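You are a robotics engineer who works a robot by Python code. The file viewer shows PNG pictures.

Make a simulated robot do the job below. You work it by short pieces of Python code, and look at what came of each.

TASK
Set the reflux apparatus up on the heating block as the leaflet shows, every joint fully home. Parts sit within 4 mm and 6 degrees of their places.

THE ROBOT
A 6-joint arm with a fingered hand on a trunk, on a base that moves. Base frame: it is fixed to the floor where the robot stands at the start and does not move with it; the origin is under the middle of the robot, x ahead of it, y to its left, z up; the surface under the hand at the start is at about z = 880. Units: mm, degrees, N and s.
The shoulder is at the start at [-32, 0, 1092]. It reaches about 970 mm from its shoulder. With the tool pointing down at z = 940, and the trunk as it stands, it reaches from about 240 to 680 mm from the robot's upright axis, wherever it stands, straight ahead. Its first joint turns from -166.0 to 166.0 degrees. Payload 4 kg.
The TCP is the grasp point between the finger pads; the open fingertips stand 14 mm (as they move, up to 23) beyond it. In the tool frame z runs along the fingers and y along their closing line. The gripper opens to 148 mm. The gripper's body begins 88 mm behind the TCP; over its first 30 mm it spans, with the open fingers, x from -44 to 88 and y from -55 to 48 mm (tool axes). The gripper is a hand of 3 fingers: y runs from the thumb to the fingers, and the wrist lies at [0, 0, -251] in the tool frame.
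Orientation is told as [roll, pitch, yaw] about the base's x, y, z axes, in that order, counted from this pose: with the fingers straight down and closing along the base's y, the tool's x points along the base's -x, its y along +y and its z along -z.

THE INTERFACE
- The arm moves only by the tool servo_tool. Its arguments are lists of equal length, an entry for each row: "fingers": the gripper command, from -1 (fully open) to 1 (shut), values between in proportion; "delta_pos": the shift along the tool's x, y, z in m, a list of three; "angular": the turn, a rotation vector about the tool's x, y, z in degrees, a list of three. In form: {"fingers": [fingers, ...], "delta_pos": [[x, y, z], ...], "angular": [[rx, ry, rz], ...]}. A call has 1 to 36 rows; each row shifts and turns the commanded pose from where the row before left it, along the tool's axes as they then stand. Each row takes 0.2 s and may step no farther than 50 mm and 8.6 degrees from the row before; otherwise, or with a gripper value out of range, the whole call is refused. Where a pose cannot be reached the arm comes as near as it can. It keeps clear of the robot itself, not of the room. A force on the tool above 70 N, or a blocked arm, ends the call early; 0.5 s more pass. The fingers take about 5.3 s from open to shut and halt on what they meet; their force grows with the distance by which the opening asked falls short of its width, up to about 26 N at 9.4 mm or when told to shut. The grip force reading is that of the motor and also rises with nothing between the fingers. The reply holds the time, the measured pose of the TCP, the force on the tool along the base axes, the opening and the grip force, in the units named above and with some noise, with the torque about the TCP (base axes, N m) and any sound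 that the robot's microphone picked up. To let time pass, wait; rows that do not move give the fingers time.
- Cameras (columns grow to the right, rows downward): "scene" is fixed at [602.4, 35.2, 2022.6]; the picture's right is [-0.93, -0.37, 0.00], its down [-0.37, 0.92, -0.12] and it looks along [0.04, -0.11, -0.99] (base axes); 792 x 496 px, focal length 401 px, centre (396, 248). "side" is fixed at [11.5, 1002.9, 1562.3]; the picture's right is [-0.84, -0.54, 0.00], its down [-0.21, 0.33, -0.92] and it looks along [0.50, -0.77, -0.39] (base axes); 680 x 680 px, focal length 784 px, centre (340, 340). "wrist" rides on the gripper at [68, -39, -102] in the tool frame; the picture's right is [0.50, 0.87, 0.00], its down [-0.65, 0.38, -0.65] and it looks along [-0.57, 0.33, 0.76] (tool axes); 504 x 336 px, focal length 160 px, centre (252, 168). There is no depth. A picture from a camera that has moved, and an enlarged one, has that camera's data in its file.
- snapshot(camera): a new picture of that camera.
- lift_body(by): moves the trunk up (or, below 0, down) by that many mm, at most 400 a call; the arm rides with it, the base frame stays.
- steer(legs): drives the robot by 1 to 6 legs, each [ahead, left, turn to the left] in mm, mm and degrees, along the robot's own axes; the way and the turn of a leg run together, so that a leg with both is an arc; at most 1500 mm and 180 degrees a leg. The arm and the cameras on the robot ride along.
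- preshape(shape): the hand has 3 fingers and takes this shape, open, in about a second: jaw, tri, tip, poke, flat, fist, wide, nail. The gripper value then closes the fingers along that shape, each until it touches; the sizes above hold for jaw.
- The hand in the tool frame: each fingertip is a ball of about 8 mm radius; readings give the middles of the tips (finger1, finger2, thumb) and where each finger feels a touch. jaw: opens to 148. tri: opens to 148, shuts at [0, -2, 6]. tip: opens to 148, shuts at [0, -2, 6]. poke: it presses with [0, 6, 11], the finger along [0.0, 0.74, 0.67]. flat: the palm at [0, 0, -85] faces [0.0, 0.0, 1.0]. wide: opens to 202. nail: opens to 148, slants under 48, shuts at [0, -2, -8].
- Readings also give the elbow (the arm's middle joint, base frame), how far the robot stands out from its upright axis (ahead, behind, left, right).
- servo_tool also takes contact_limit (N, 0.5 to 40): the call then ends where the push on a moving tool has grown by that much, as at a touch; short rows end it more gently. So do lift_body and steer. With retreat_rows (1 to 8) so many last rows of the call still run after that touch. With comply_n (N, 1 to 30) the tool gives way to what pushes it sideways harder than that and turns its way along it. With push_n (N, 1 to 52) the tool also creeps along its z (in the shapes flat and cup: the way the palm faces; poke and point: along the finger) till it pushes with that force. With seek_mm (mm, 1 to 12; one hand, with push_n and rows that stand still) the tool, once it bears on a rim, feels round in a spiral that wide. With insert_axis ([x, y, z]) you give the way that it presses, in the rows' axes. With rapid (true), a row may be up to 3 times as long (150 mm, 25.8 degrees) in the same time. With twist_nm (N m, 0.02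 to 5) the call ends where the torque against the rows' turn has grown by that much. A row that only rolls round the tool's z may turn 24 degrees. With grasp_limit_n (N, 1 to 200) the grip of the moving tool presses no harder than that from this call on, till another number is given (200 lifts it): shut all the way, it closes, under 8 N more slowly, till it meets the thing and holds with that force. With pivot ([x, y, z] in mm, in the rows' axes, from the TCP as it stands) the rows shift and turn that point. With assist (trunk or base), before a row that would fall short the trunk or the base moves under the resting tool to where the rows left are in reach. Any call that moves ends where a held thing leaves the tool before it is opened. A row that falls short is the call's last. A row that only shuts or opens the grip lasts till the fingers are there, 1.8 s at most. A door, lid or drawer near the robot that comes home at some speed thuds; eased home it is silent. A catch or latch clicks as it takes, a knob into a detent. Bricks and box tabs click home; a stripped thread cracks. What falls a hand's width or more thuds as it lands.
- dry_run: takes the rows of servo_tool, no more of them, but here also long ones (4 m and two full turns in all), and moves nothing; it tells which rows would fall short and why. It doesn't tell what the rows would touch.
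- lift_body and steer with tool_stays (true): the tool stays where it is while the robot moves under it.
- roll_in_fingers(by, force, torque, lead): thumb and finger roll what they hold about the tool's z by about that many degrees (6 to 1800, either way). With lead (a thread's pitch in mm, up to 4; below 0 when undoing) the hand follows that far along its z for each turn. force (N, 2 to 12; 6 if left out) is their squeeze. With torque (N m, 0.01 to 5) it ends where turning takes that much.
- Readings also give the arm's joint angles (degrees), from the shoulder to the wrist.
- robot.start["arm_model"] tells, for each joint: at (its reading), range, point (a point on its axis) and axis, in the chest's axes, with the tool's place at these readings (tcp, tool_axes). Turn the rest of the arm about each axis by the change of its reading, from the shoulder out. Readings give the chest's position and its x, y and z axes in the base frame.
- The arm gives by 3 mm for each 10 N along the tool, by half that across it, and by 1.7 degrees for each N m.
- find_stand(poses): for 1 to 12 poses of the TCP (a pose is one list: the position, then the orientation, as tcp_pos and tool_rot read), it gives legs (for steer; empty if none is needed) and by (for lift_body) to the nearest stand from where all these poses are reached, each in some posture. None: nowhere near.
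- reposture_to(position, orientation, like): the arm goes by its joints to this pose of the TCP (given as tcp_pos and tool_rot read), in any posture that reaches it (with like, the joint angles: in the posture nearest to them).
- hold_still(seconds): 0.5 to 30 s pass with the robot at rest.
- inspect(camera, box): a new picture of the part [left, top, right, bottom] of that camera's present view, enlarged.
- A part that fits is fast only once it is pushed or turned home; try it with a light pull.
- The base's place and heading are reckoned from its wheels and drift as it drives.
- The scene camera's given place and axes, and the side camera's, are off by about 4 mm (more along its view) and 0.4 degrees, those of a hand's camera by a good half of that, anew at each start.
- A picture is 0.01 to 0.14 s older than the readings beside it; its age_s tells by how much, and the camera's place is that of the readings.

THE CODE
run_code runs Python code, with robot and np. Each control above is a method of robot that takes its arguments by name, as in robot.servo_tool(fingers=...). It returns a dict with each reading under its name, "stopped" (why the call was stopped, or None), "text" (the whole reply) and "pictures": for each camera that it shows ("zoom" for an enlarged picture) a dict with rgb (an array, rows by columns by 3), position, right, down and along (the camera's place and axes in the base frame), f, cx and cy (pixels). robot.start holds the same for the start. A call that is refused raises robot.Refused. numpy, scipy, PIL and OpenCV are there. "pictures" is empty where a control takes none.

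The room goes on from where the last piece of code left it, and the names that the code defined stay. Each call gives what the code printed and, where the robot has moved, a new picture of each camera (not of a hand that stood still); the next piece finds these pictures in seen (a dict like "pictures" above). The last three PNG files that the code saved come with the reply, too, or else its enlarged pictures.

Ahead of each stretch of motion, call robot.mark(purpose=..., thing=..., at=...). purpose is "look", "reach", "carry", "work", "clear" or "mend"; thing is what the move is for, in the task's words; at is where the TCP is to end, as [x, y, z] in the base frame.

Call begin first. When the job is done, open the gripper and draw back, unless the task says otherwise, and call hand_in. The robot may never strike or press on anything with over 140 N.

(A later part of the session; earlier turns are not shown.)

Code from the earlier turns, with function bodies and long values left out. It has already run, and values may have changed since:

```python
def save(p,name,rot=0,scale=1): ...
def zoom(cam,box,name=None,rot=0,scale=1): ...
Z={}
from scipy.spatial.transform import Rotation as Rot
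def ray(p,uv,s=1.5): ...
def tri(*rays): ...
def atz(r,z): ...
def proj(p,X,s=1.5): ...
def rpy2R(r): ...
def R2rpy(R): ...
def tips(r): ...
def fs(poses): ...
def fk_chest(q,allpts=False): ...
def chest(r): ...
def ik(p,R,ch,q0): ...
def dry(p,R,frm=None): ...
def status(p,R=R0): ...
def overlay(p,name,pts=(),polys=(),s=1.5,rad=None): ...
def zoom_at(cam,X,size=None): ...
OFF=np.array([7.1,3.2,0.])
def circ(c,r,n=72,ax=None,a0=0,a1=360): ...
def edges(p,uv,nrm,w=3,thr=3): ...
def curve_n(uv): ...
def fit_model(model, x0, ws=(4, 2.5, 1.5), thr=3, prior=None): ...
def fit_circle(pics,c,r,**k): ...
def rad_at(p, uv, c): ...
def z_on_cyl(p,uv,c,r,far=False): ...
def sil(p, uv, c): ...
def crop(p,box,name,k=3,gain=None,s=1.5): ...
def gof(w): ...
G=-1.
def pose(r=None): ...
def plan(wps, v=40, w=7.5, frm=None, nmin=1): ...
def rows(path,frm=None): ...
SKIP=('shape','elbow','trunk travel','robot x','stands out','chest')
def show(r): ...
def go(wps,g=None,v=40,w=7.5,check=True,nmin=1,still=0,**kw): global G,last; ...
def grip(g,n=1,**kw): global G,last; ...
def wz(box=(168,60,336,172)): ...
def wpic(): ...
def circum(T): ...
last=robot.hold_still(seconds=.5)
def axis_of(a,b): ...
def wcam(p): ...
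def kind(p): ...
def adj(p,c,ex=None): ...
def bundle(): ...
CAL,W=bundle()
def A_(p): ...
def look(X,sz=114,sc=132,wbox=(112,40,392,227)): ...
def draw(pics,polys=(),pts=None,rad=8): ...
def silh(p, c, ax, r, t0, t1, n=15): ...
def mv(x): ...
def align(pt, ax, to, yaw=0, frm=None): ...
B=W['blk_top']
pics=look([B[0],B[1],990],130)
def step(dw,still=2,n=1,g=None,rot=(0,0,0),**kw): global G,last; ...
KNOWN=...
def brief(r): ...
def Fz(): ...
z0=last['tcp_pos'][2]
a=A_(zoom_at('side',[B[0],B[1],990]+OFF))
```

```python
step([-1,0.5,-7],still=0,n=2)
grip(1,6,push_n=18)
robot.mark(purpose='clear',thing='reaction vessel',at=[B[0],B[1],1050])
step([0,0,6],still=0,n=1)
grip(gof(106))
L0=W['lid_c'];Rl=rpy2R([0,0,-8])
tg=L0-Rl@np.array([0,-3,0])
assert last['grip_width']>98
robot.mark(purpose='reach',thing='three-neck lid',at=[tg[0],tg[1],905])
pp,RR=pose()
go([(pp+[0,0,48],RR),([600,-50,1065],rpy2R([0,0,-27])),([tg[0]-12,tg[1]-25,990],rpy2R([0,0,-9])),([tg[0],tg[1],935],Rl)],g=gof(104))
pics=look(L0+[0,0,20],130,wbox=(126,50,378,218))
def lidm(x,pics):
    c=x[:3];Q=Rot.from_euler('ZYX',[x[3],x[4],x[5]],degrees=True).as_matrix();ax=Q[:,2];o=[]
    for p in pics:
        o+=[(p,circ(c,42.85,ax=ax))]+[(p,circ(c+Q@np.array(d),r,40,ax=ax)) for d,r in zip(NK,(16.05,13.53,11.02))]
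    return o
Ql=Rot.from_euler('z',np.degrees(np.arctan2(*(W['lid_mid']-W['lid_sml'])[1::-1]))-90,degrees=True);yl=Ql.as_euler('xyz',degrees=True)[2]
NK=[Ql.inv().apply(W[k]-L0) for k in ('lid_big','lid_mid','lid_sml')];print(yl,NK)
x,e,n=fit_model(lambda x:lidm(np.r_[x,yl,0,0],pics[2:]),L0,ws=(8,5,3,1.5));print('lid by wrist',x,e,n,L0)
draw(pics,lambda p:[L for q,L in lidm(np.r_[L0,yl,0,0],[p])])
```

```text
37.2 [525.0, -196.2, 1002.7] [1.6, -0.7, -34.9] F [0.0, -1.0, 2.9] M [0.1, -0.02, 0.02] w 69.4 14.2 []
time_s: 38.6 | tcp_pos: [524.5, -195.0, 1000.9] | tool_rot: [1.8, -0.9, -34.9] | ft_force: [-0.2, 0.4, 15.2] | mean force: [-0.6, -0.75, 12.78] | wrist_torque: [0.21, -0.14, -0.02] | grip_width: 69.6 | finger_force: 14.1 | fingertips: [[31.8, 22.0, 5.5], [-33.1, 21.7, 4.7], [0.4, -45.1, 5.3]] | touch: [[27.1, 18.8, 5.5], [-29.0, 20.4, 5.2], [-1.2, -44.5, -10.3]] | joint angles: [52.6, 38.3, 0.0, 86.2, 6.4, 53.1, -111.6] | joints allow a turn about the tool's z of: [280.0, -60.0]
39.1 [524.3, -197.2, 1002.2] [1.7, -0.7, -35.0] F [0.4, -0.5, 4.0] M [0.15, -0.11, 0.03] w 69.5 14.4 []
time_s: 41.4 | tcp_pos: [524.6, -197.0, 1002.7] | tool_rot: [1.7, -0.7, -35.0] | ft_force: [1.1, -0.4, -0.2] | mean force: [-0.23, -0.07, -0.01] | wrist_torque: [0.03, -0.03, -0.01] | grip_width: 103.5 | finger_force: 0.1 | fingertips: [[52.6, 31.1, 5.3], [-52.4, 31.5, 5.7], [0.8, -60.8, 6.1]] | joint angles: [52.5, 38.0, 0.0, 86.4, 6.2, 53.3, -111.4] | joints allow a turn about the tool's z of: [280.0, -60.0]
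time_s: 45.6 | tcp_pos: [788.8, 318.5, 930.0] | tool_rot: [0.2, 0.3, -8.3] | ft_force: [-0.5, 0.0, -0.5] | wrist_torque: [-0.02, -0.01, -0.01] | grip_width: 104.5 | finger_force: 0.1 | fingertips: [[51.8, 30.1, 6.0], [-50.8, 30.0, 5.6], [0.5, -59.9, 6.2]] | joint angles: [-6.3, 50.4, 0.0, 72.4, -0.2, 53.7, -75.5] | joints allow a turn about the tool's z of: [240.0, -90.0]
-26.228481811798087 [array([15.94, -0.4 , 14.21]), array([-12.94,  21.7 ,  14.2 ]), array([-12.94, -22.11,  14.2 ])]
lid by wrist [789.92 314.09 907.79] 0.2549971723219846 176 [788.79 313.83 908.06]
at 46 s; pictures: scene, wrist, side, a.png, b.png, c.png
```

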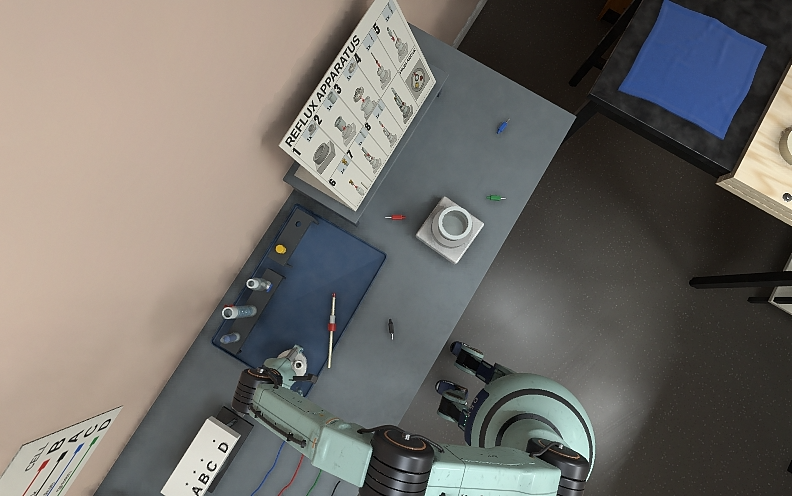

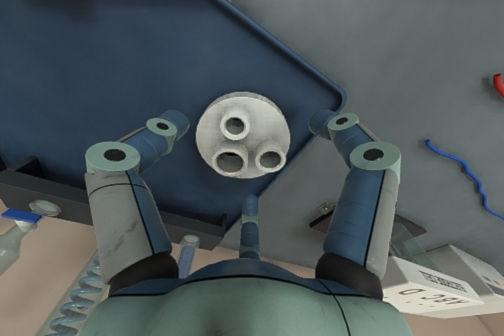

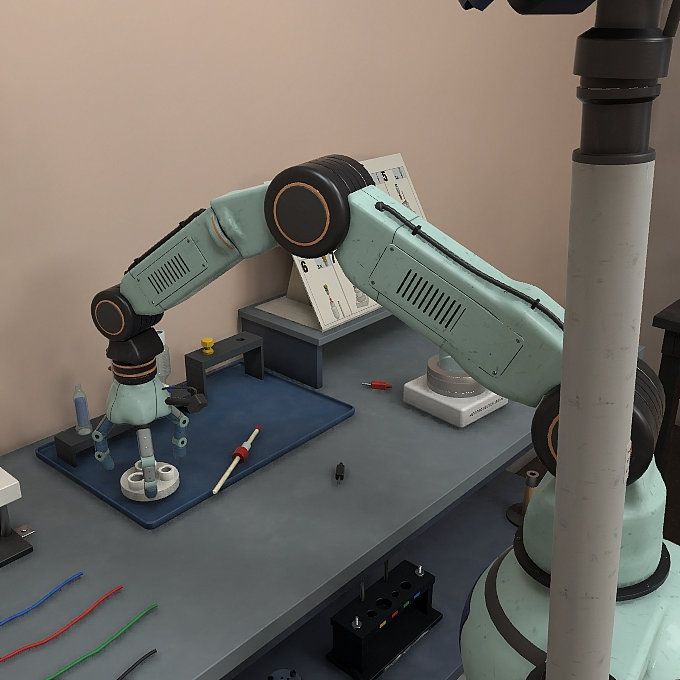

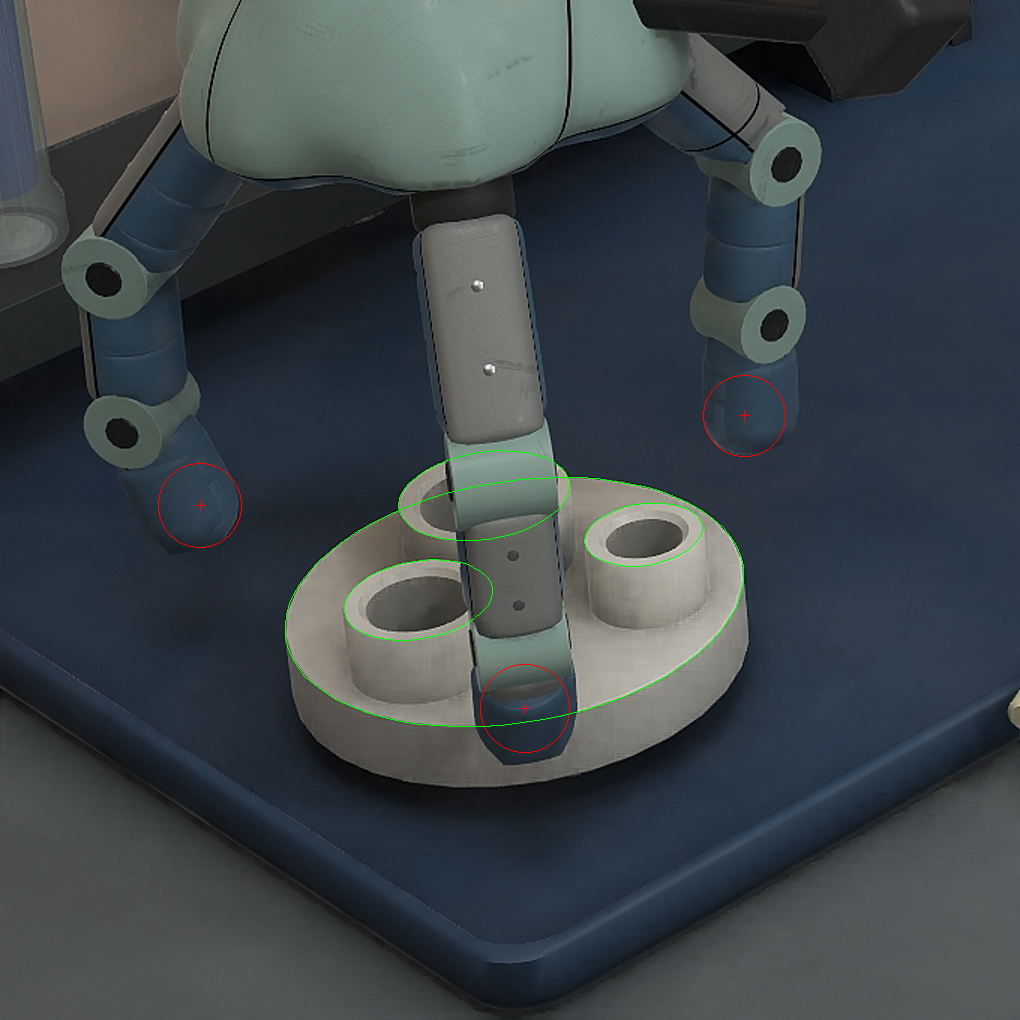

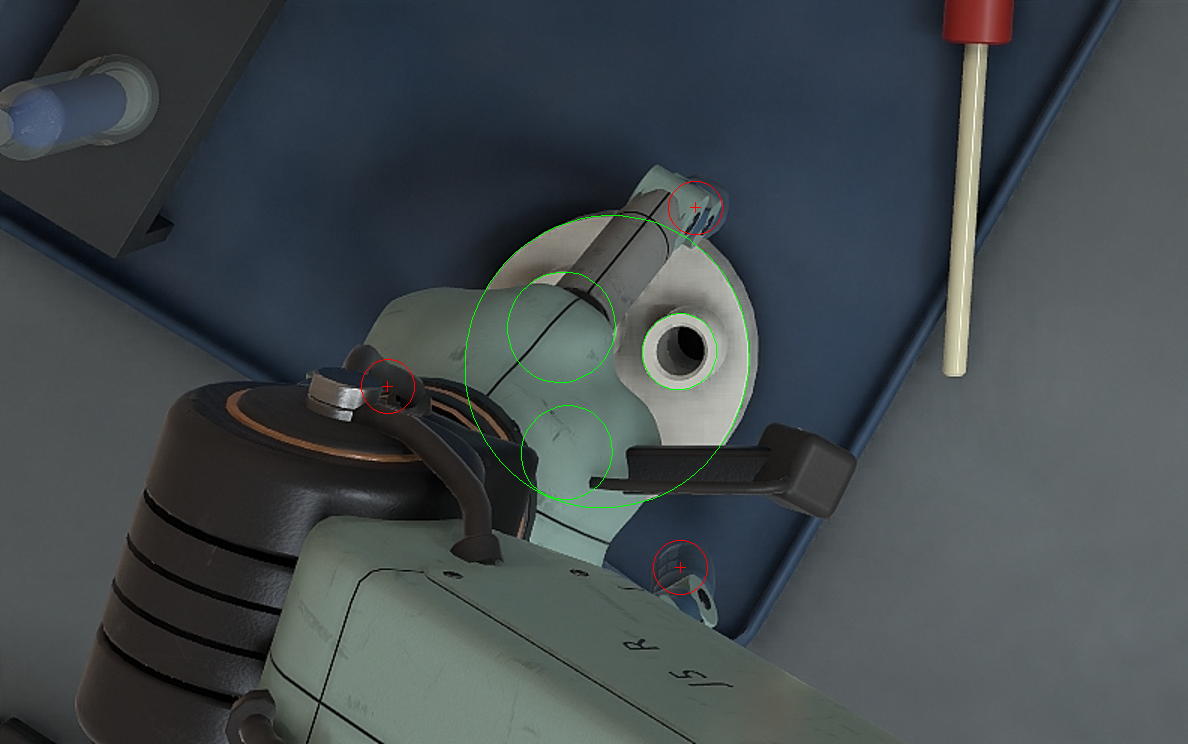

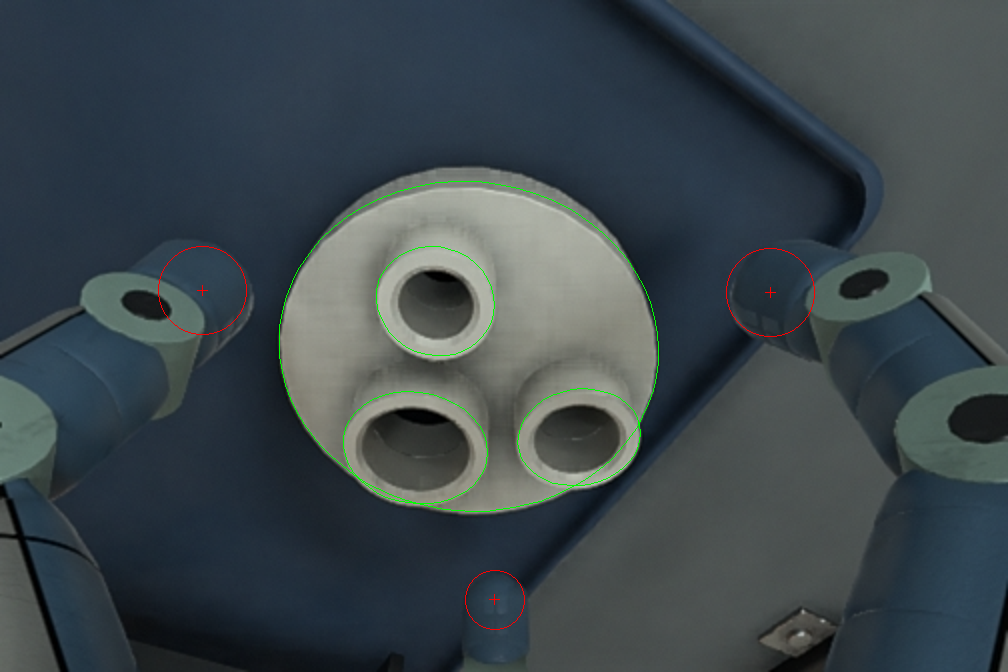

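```python
def cmd_est():
    o=[]
    for e in (0,.00025,.0005,.00075):
        pp,RR=pose();d=RR.T@np.array([e,e,e])
        t=robot.dry_run(fingers=[G],delta_pos=[d.tolist()],angular=[[0,0,0]])['text']
        o.append(np.array(eval(t.split('(base frame): ')[1].split('\n')[0])).mean(0)-e*1000)
    return np.mean(o,0)-tips(last).mean(0)+pose()[0]
print(cmd_est())
step([0.4,-1.2,-25],still=0,n=4,g=gof(100),contact_limit=6)
print(cmd_est())
grip(1,2,grasp_limit_n=14)
pics=look(L0+[0,0,10],114,wbox=(112,50,392,237));draw(pics)
```

```text
[789.97 318.05 930.89]
47.0 [790.2, 315.7, 906.5] [0.2, 0.2, -8.3] F [0.5, 0.7, 0.8] M [0.01, 0.0, 0.01] w 98.5 0.1 []
[789.74 316.93 906.13]
time_s: 48.7 | tcp_pos: [790.1, 315.7, 906.2] | tool_rot: [0.2, 0.2, -8.3] | ft_force: [-0.3, -0.7, -0.1] | mean force: [-0.15, 0.02, -0.09] | wrist_torque: [-0.01, -0.02, -0.01] | grip_width: 81.1 | finger_force: 13.9 | fingertips: [[40.1, 23.2, 5.9], [-39.7, 23.1, 6.5], [-0.4, -52.2, 6.4]] | touch: [[36.0, 19.5, 6.0], [-34.3, 19.8, 6.2], [-0.1, -47.0, 6.5]] | joint angles: [-6.1, 52.8, 0.0, 72.0, -0.2, 51.6, -75.7] | joints allow a turn about the tool's z of: [240.0, -90.0]
at 49 s; pictures: scene, wrist, side, a.png, b.png, c.png
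```

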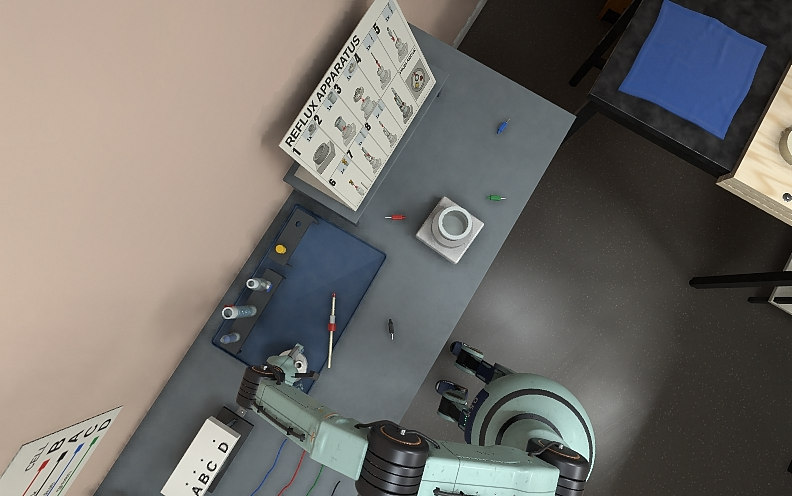

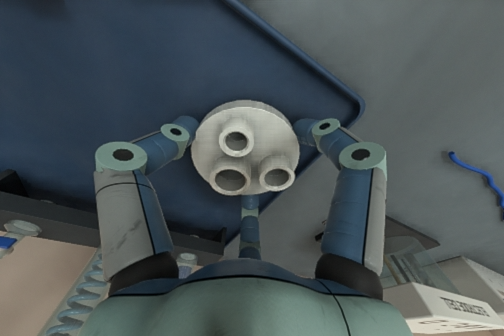

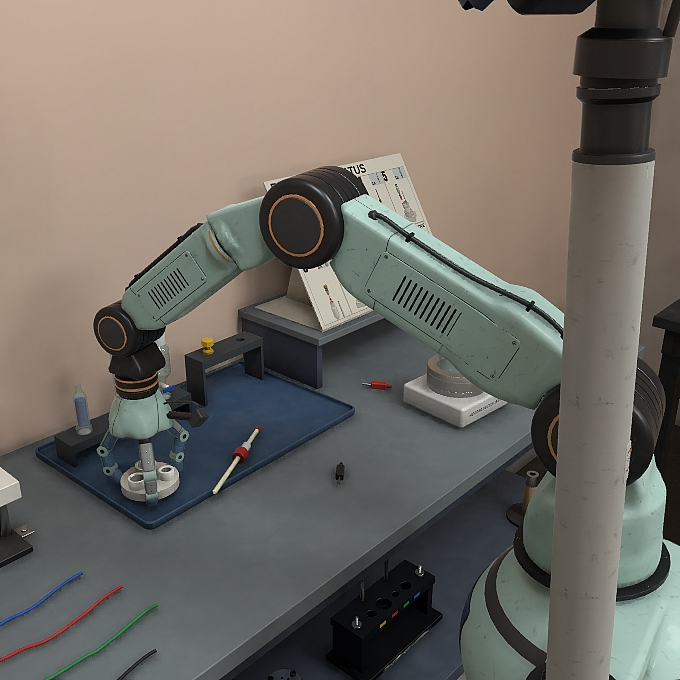

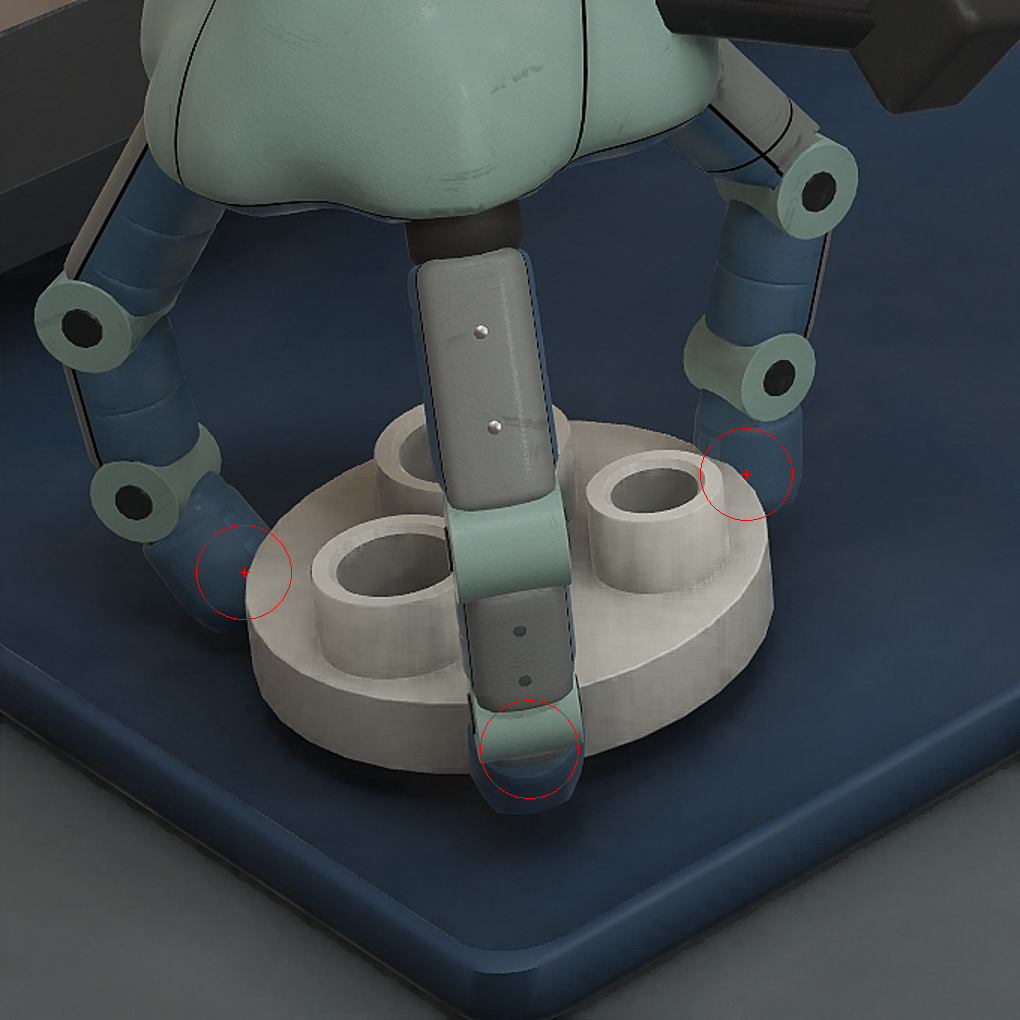

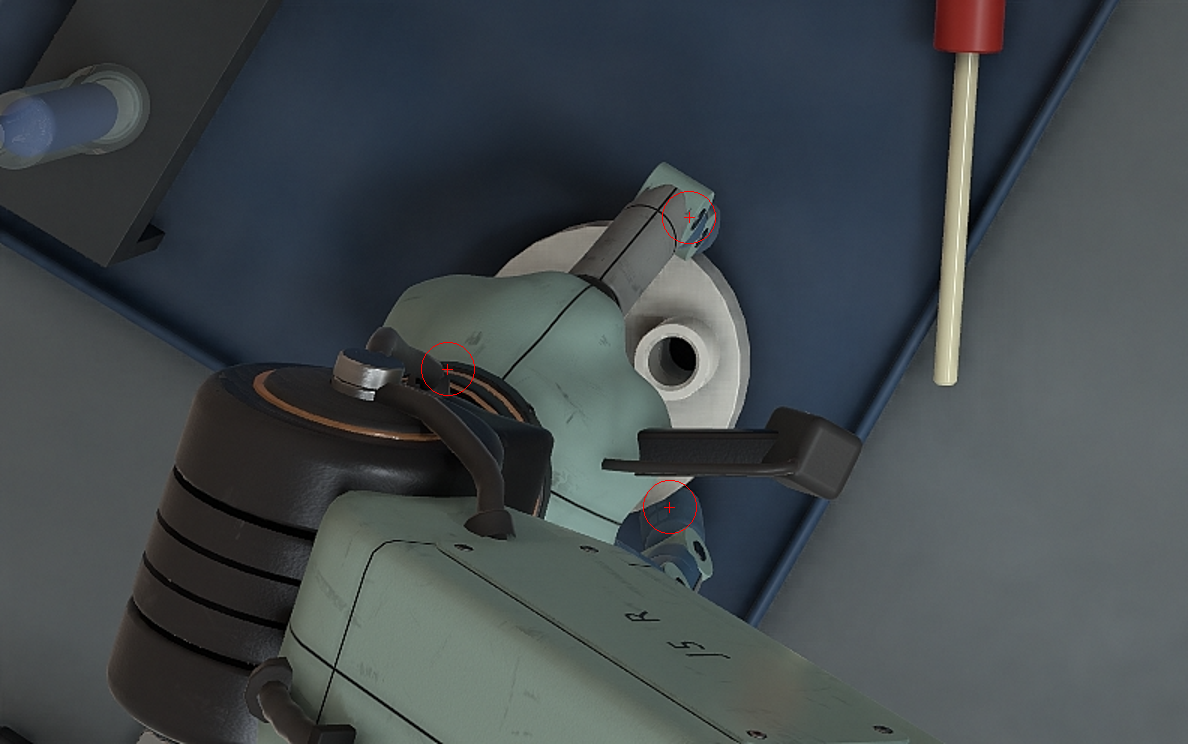

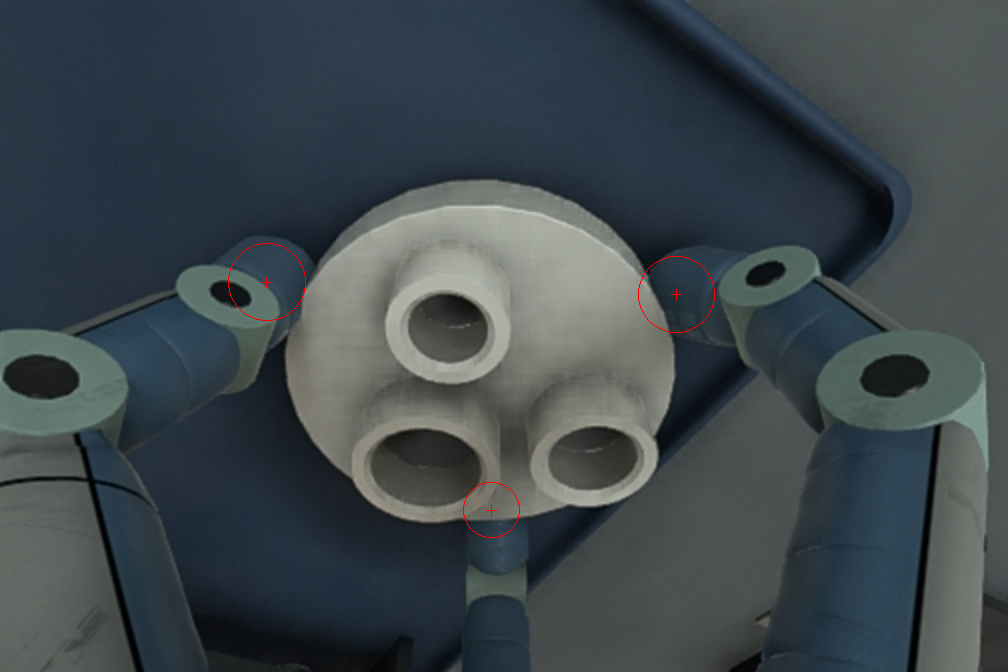

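```python
def _ft(d):
    t=robot.dry_run(fingers=[G],delta_pos=[list(map(float,d))],angular=[[0,0,0]])['text']
    return np.array(eval(t.split('(base frame): ')[1].split('\n')[0])).mean(0)
def cmd_pose():
    A=np.array([(_ft(e*.8)-_ft(-e*.8))/1600 for e in np.eye(3)]).T;u,_,vt=np.linalg.svd(A);A=u@vt
    o=np.mean([_ft(A.T@np.ones(3)*e)-e*1000 for e in (0,.00033,.00066)],0)
    return o-A@np.mean(last['fingertips'],0),A
def go(wps,g=None,v=40,w=7.5,check=True,nmin=1,still=0,frm=None,**kw):
    global last,G
    frm=frm or cmd_pose()
    path=plan(wps,v,w,frm=frm,nmin=nmin);d,a=rows(path,frm)
    d+=[[0,0,0]]*still;a+=[[0,0,0]]*still
    if g is None: g=G
    fg=[g(i,len(d)) for i in range(len(d))] if callable(g) else [g]*len(d)
    assert len(d)<=36,len(d)
    if check:
        t=robot.dry_run(fingers=fg,delta_pos=d,angular=a)['text']
        if 'every row' not in t: raise RuntimeError(t)
    last=robot.servo_tool(fingers=fg,delta_pos=d,angular=a,**kw);G=fg[-1];show(last);return last
def incam(p,X): return np.array([p['right'],p['down'],p['along']])@(X-p['position'])
x,e,n=fit_model(lambda x:lidm(x,pics[2:]),np.r_[L0+[1,-1,0],yl,0,0],ws=(8,5,3,1.5));print(x,e,n);h0=incam(pics[2],x[:3])
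print(cmd_pose()[0],R2rpy(cmd_pose()[1]))
robot.mark(purpose='carry',thing='three-neck lid',at=[B[0],B[1],1031])
step([0,0,16],still=0,n=4)
pw=A_(wz((112,50,392,237)))
x,e,n=fit_model(lambda x:lidm(x,[pw]),x+[0,0,16,0,0,0],ws=(8,5,3,1.5));print(x,e,n);h1=incam(pw,x[:3]);print(h0,h1)
bs=A_(Z['blk_sc']);d=atz(ray(bs,(560,71)),918)-atz(ray(bs,(892,304)),918);YB=np.degrees(np.arctan2(d[1],d[0]));print('block yaw',YB)
if np.linalg.norm(h1-h0)<1.5 and last['grip_width']>78:
    cp_,cR_=cmd_pose()
    p1,Q1=align(x[:3],[0,0,1.],[B[0],B[1],1019+22+12],yaw=YB-x[3],frm=(cp_,cR_))
    go([([765,270,985],rpy2R([0,0,-7])),([620,-20,1070],rpy2R([0,0,1])),(p1+[12,22,20],Q1),(p1,Q1)],v=28,frm=(cp_,cR_))
    pics=look([B[0],B[1],1035],114,wbox=(112,50,392,237));draw(pics,lambda p:[L for q,L in lidm([B[0],B[1],1053,YB,0,0],[p])])
```

```text
[789.19 314.03 907.18 -26.48  -0.15   0.15] 0.22811063058879227 173
[790.09 316.83 906.38] [ 0.04  0.35 -8.08]
49.9 [788.9, 317.3, 922.6] [0.2, 0.2, -8.3] F [0.0, -0.5, -1.7] M [-0.02, 0.0, 0.02] w 81.1 14.4 []
[787.63 316.08 923.75 -26.45  -0.14   0.21] 0.21800037122766347 175
[ -5.01  -6.22 129.82] [ -5.07  -6.24 129.87]
block yaw -13.89008146289989
time_s: 55.2 | tcp_pos: [526.7, -195.9, 1052.8] | tool_rot: [-0.1, 0.3, 4.4] | ft_force: [-0.2, 0.0, -1.3] | wrist_torque: [-0.01, -0.02, 0.01] | grip_width: 81.0 | finger_force: 14.1 | fingertips: [[40.1, 23.2, 5.9], [-39.7, 23.1, 6.5], [-0.4, -52.2, 6.4]] | touch: [[36.1, 20.2, 5.8], [-35.1, 20.3, 6.3], [-0.2, -46.0, 6.3]] | joint angles: [51.7, 34.6, 0.0, 83.2, 3.2, 59.9, -147.8] | joints allow a turn about the tool's z of: [320.0, -20.0]
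at 55 s; pictures: scene, wrist, side, a.png, b.png, c.png
```

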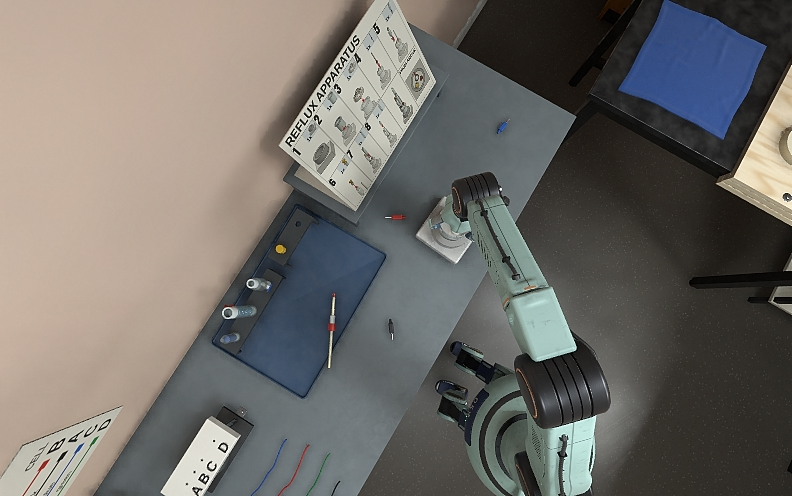

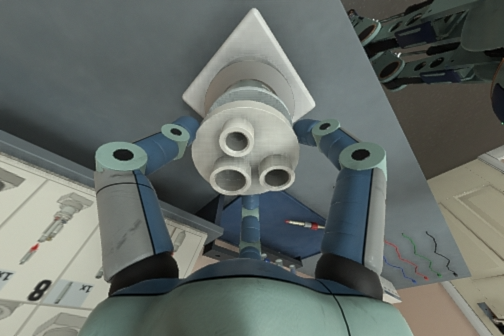

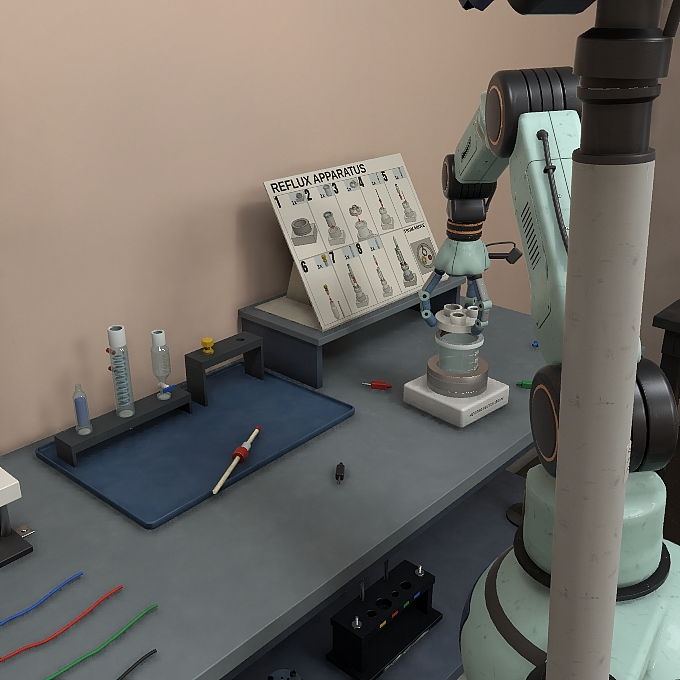

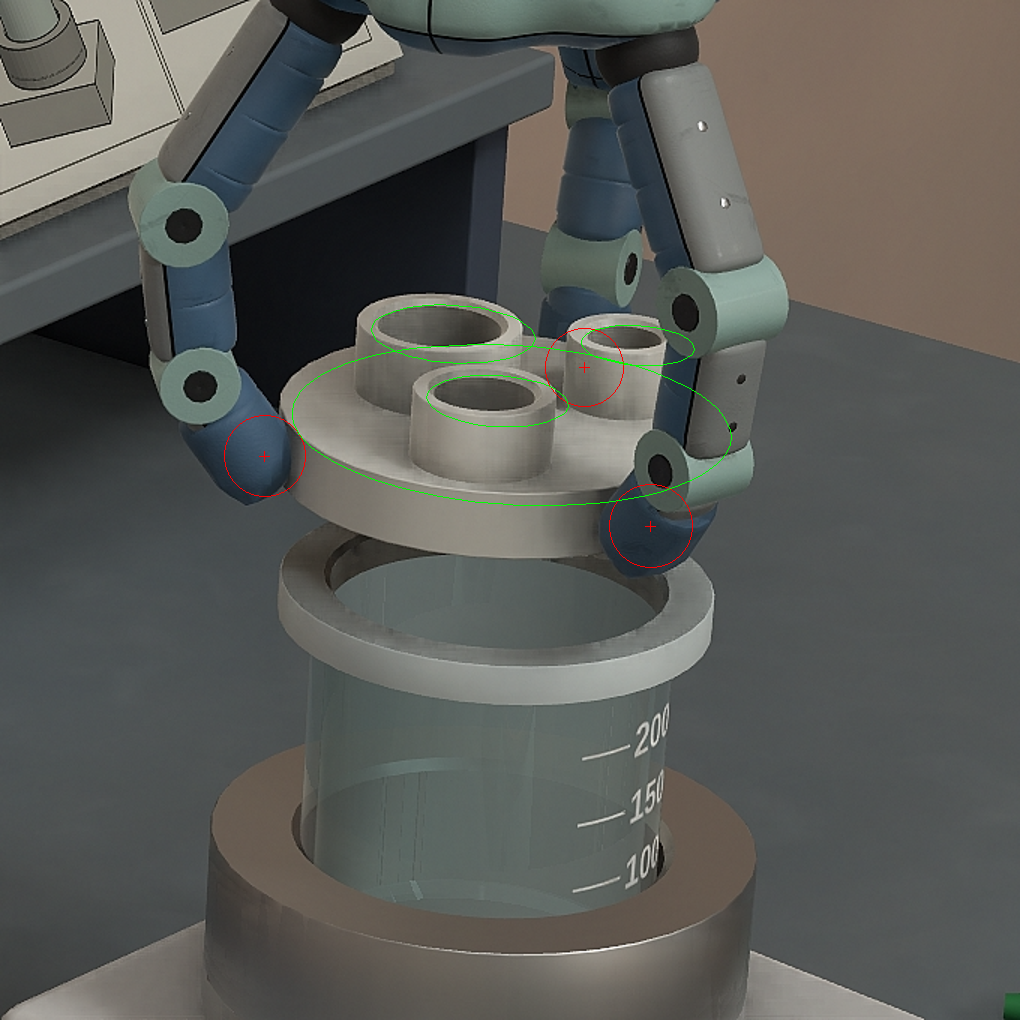

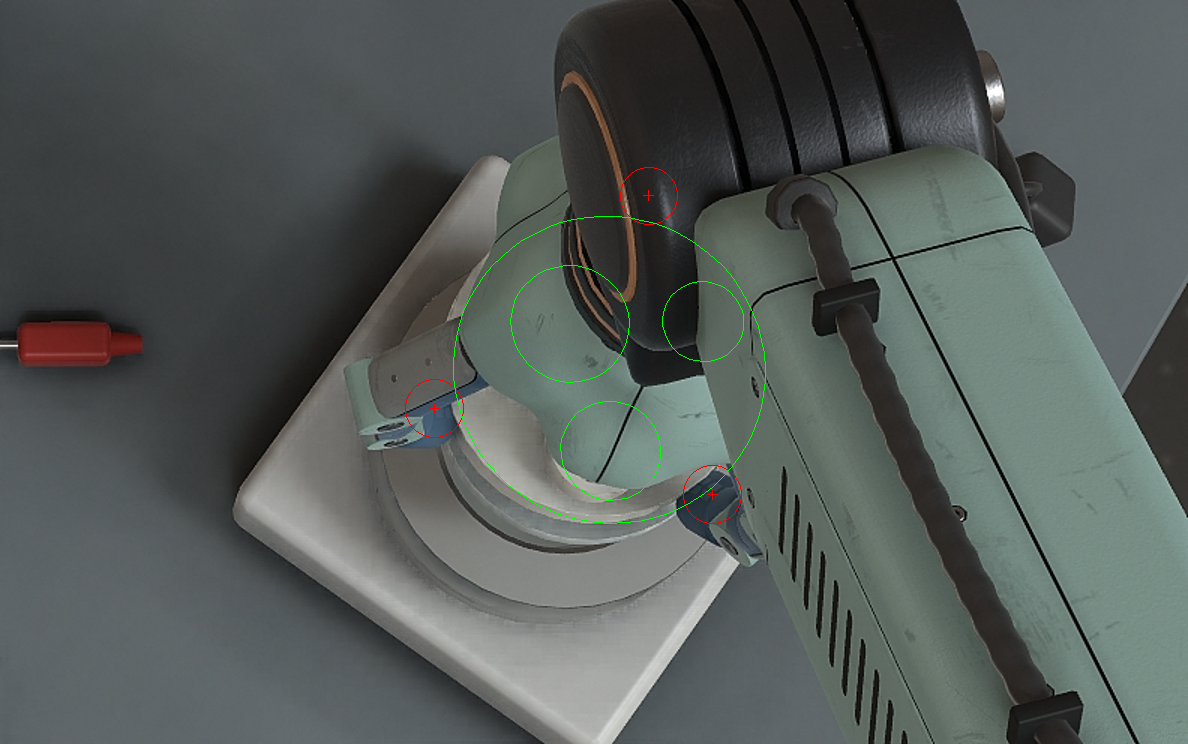

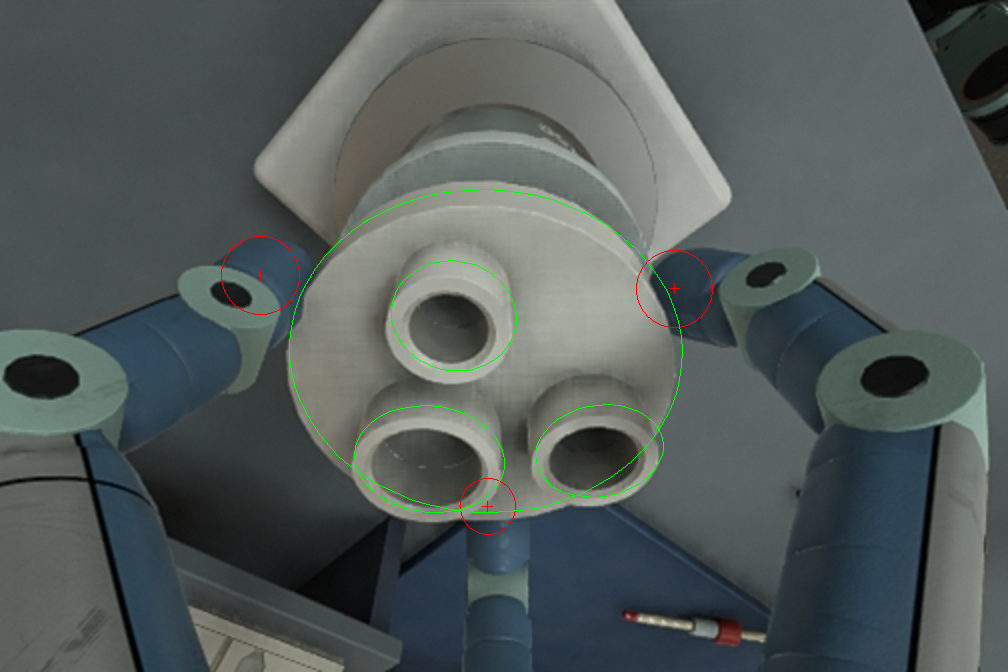

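```python
def shift(p,d):
    q=dict(p);q['position']=p['position']+np.array(d);return q
def m2(x):
    a,b,w=pics;w=shift(w,x[9:12])
    o=lidm(x[:6],[a,w])+[(b,circ(x[:3],42.85,20,a0=55,a1=130))]
    o+=[(a,circ(x[6:9],42.7,50,a0=-10,a1=230)),(b,circ(x[6:9],42.7,20,a0=55,a1=130)),(w,circ(x[6:9],42.7,20,a0=170,a1=260))]
    o+=[(w,circ(B,54.4,40,a0=130,a1=300))]
    return o
xl,e,n=fit_model(lambda x:lidm(np.r_[x,YB,0,0],pics[2:]),[B[0]+3,B[1]-.5,1054.5],ws=(8,5,3,1.5));print(xl,e,n)
x,e,n=fit_model(m2,np.r_[xl,YB,0,0,B[0]+.5,B[1],1018.8,0,0,0],ws=(4,3,2,1.5),prior=lambda x:x[9:12]/1.);print(x,e,n)
for p,nm,s in zip(pics,'abc',(1.5,1.5,2)):
    M=[(q,L) for q,L in m2(x) if q['rgb'] is p['rgb']];overlay(M[0][0],nm+'.png',[],[L for q,L in M]+[circ(B,54.4)],s=s)
print(cmd_pose()[0])
```

```text
[ 526.83 -195.99 1053.71] 0.28326526005659636 170
[ 527.27 -196.99 1054.59  -13.55   -0.14   -0.22  525.1  -196.6  1019.11    0.44   -0.99    0.88] 0.2376741667413005 448
[ 526.34 -195.15 1051.83]
at 55 s; pictures: scene, wrist, side, a.png, b.png, c.png
```

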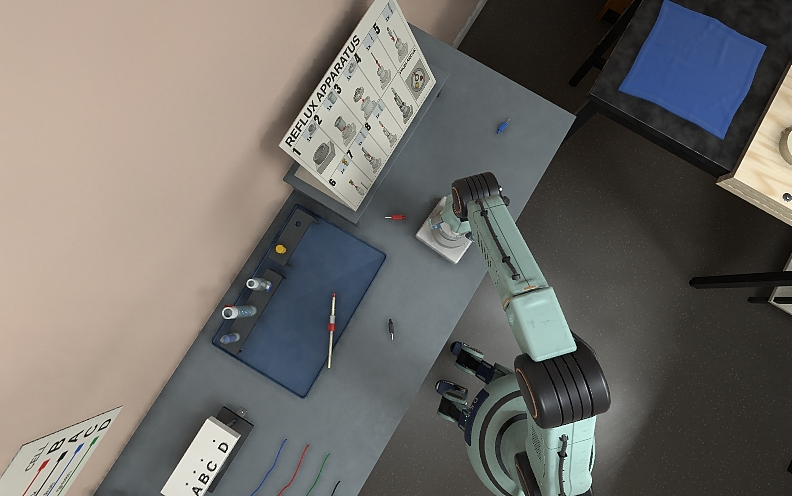

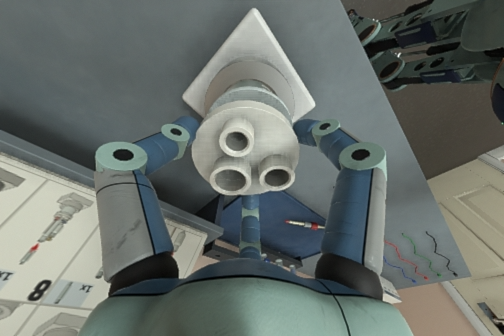

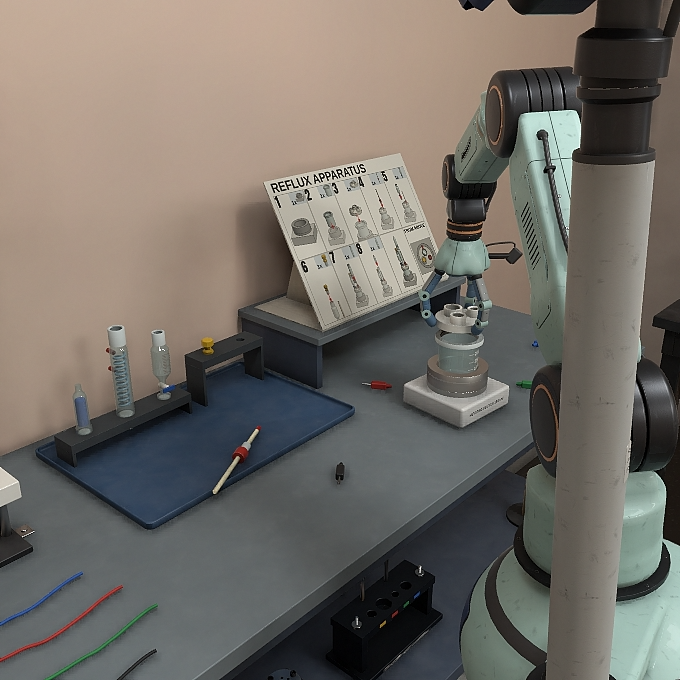

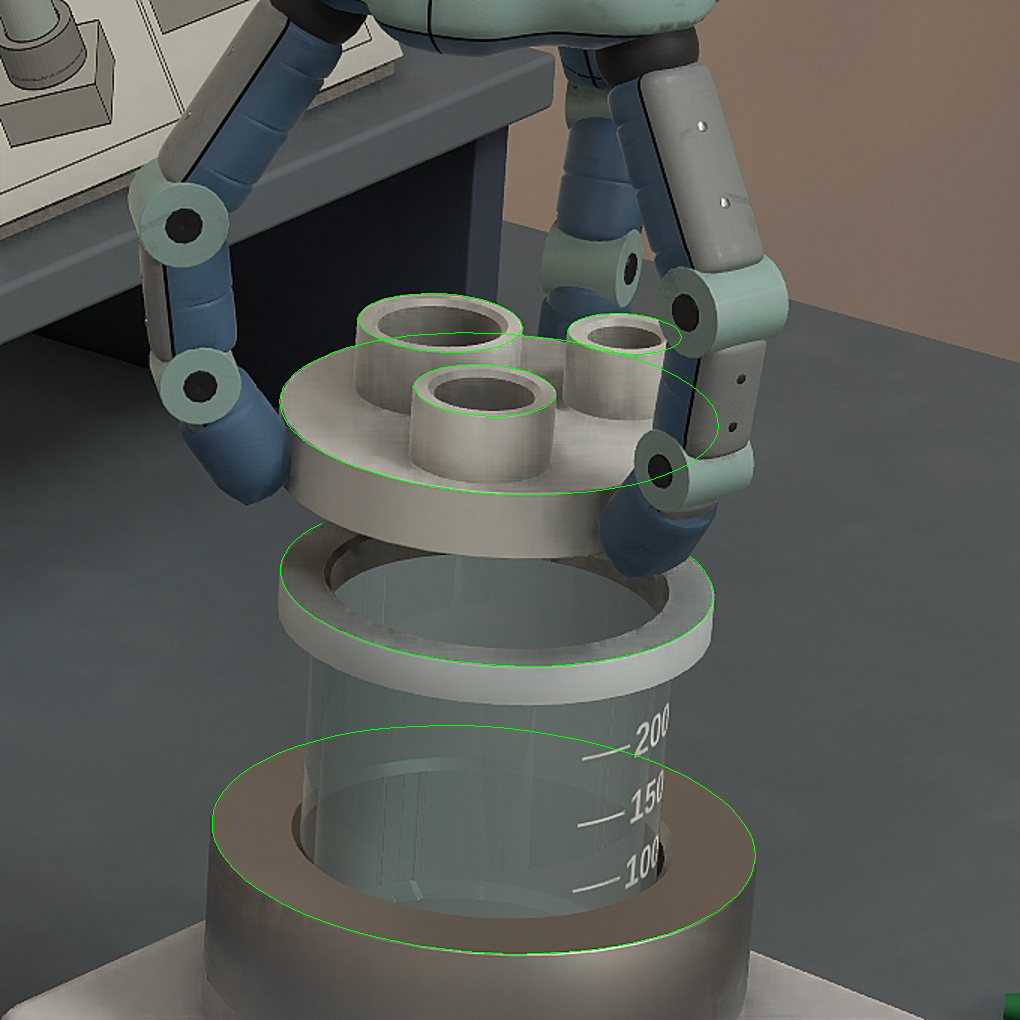

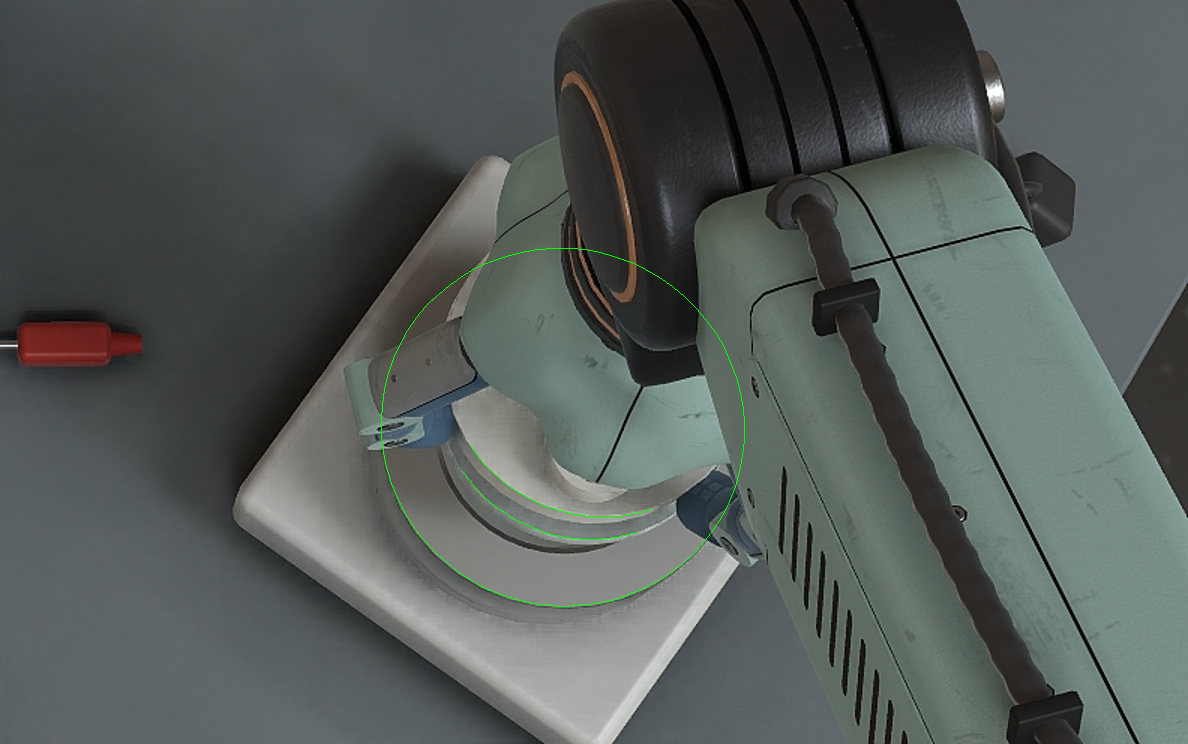

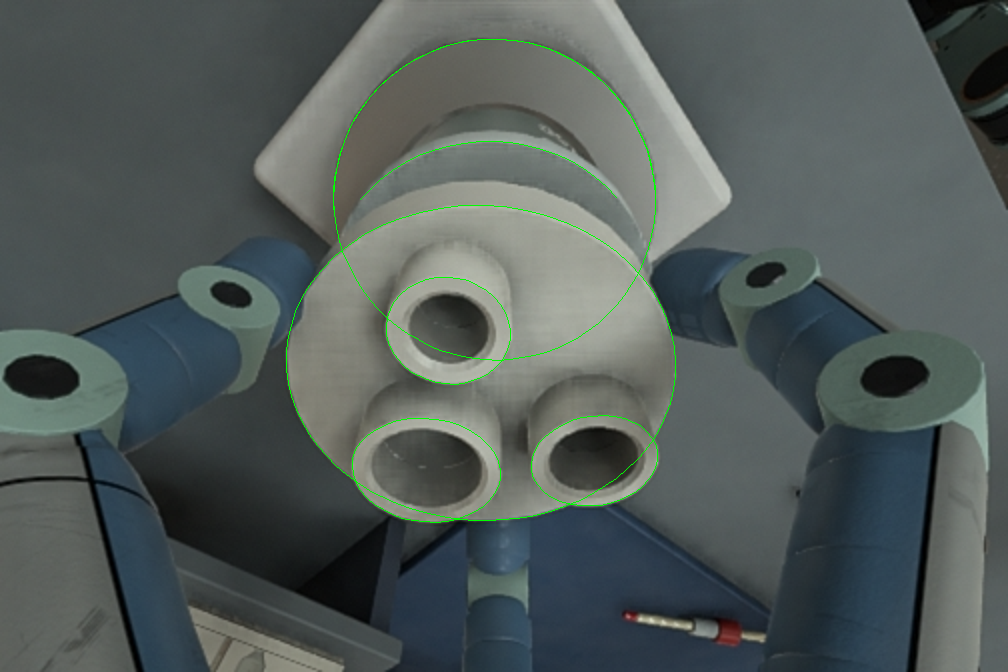

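```python
cp_,cR_=cmd_pose()
Q1=Rot.from_euler('z',-.3,degrees=True).as_matrix()@cR_
go([(cp_+[-2.3,.4,-8],Q1),(cp_+[-2.3,.4,-25],Q1)],v=3.5,frm=(cp_,cR_),contact_limit=7,still=2)
pics=look([B[0],B[1],1025],114,wbox=(112,50,392,237))
zl=1054.6+last['tcp_pos'][2]-1052.8
xl,e,n=fit_model(lambda x:lidm(np.r_[x,YB,0,0],pics[2:]),[B[0]+1,B[1],zl],ws=(8,5,3,1.5));print(xl,e,n)
def m3(x):
    a,b,w=pics;w=shift(w,x[6:9])
    return lidm(x[:6],[a,w])+[(b,circ(x[:3],42.85,20,a0=55,a1=130)),(w,circ(B,54.4,40,a0=140,a1=290))]
def drawm(M):
    for p,nm,s in zip(pics,'abc',(1.5,1.5,2)):
        m=[(q,L) for q,L in M if q['rgb'] is p['rgb']];overlay(m[0][0] if m else p,nm+'.png',[],[L for q,L in m],s=s)
x,e,n=fit_model(m3,np.r_[xl,YB,0,0,0,0,0],ws=(5,3,2,1.5),prior=lambda x:x[6:9]/1.);print(x,e,n)
drawm(m3(x))
```

```text
time_s: 57.7 | tcp_pos: [524.4, -194.4, 1031.8] | tool_rot: [-0.1, 0.3, 4.4] | ft_force: [0.5, 0.0, 0.0] | wrist_torque: [0.04, 0.02, -0.01] | grip_width: 81.0 | finger_force: 14.1 | fingertips: [[40.1, 23.2, 5.9], [-39.7, 23.1, 6.5], [0.0, -51.2, 5.8]] | touch: [[35.7, 19.2, 5.9], [-34.4, 21.1, 6.5], [-0.6, -45.4, 6.1]] | joint angles: [51.7, 35.8, 0.0, 85.0, 3.3, 56.9, -148.0] | joints allow a turn about the tool's z of: [320.0, -20.0] | stopped in row 10: the force on the tool changed by as much as was asked; the commanded pose now lies on the row's line, as far along as the tool got
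[ 522.84 -196.34 1033.54] 0.24270018832365153 169
[ 524.66 -196.1  1032.7   -13.76    0.      0.01    1.85    0.26   -0.88] 0.2531168669309367 387
at 58 s; pictures: scene, wrist, side, a.png, b.png, c.png
```

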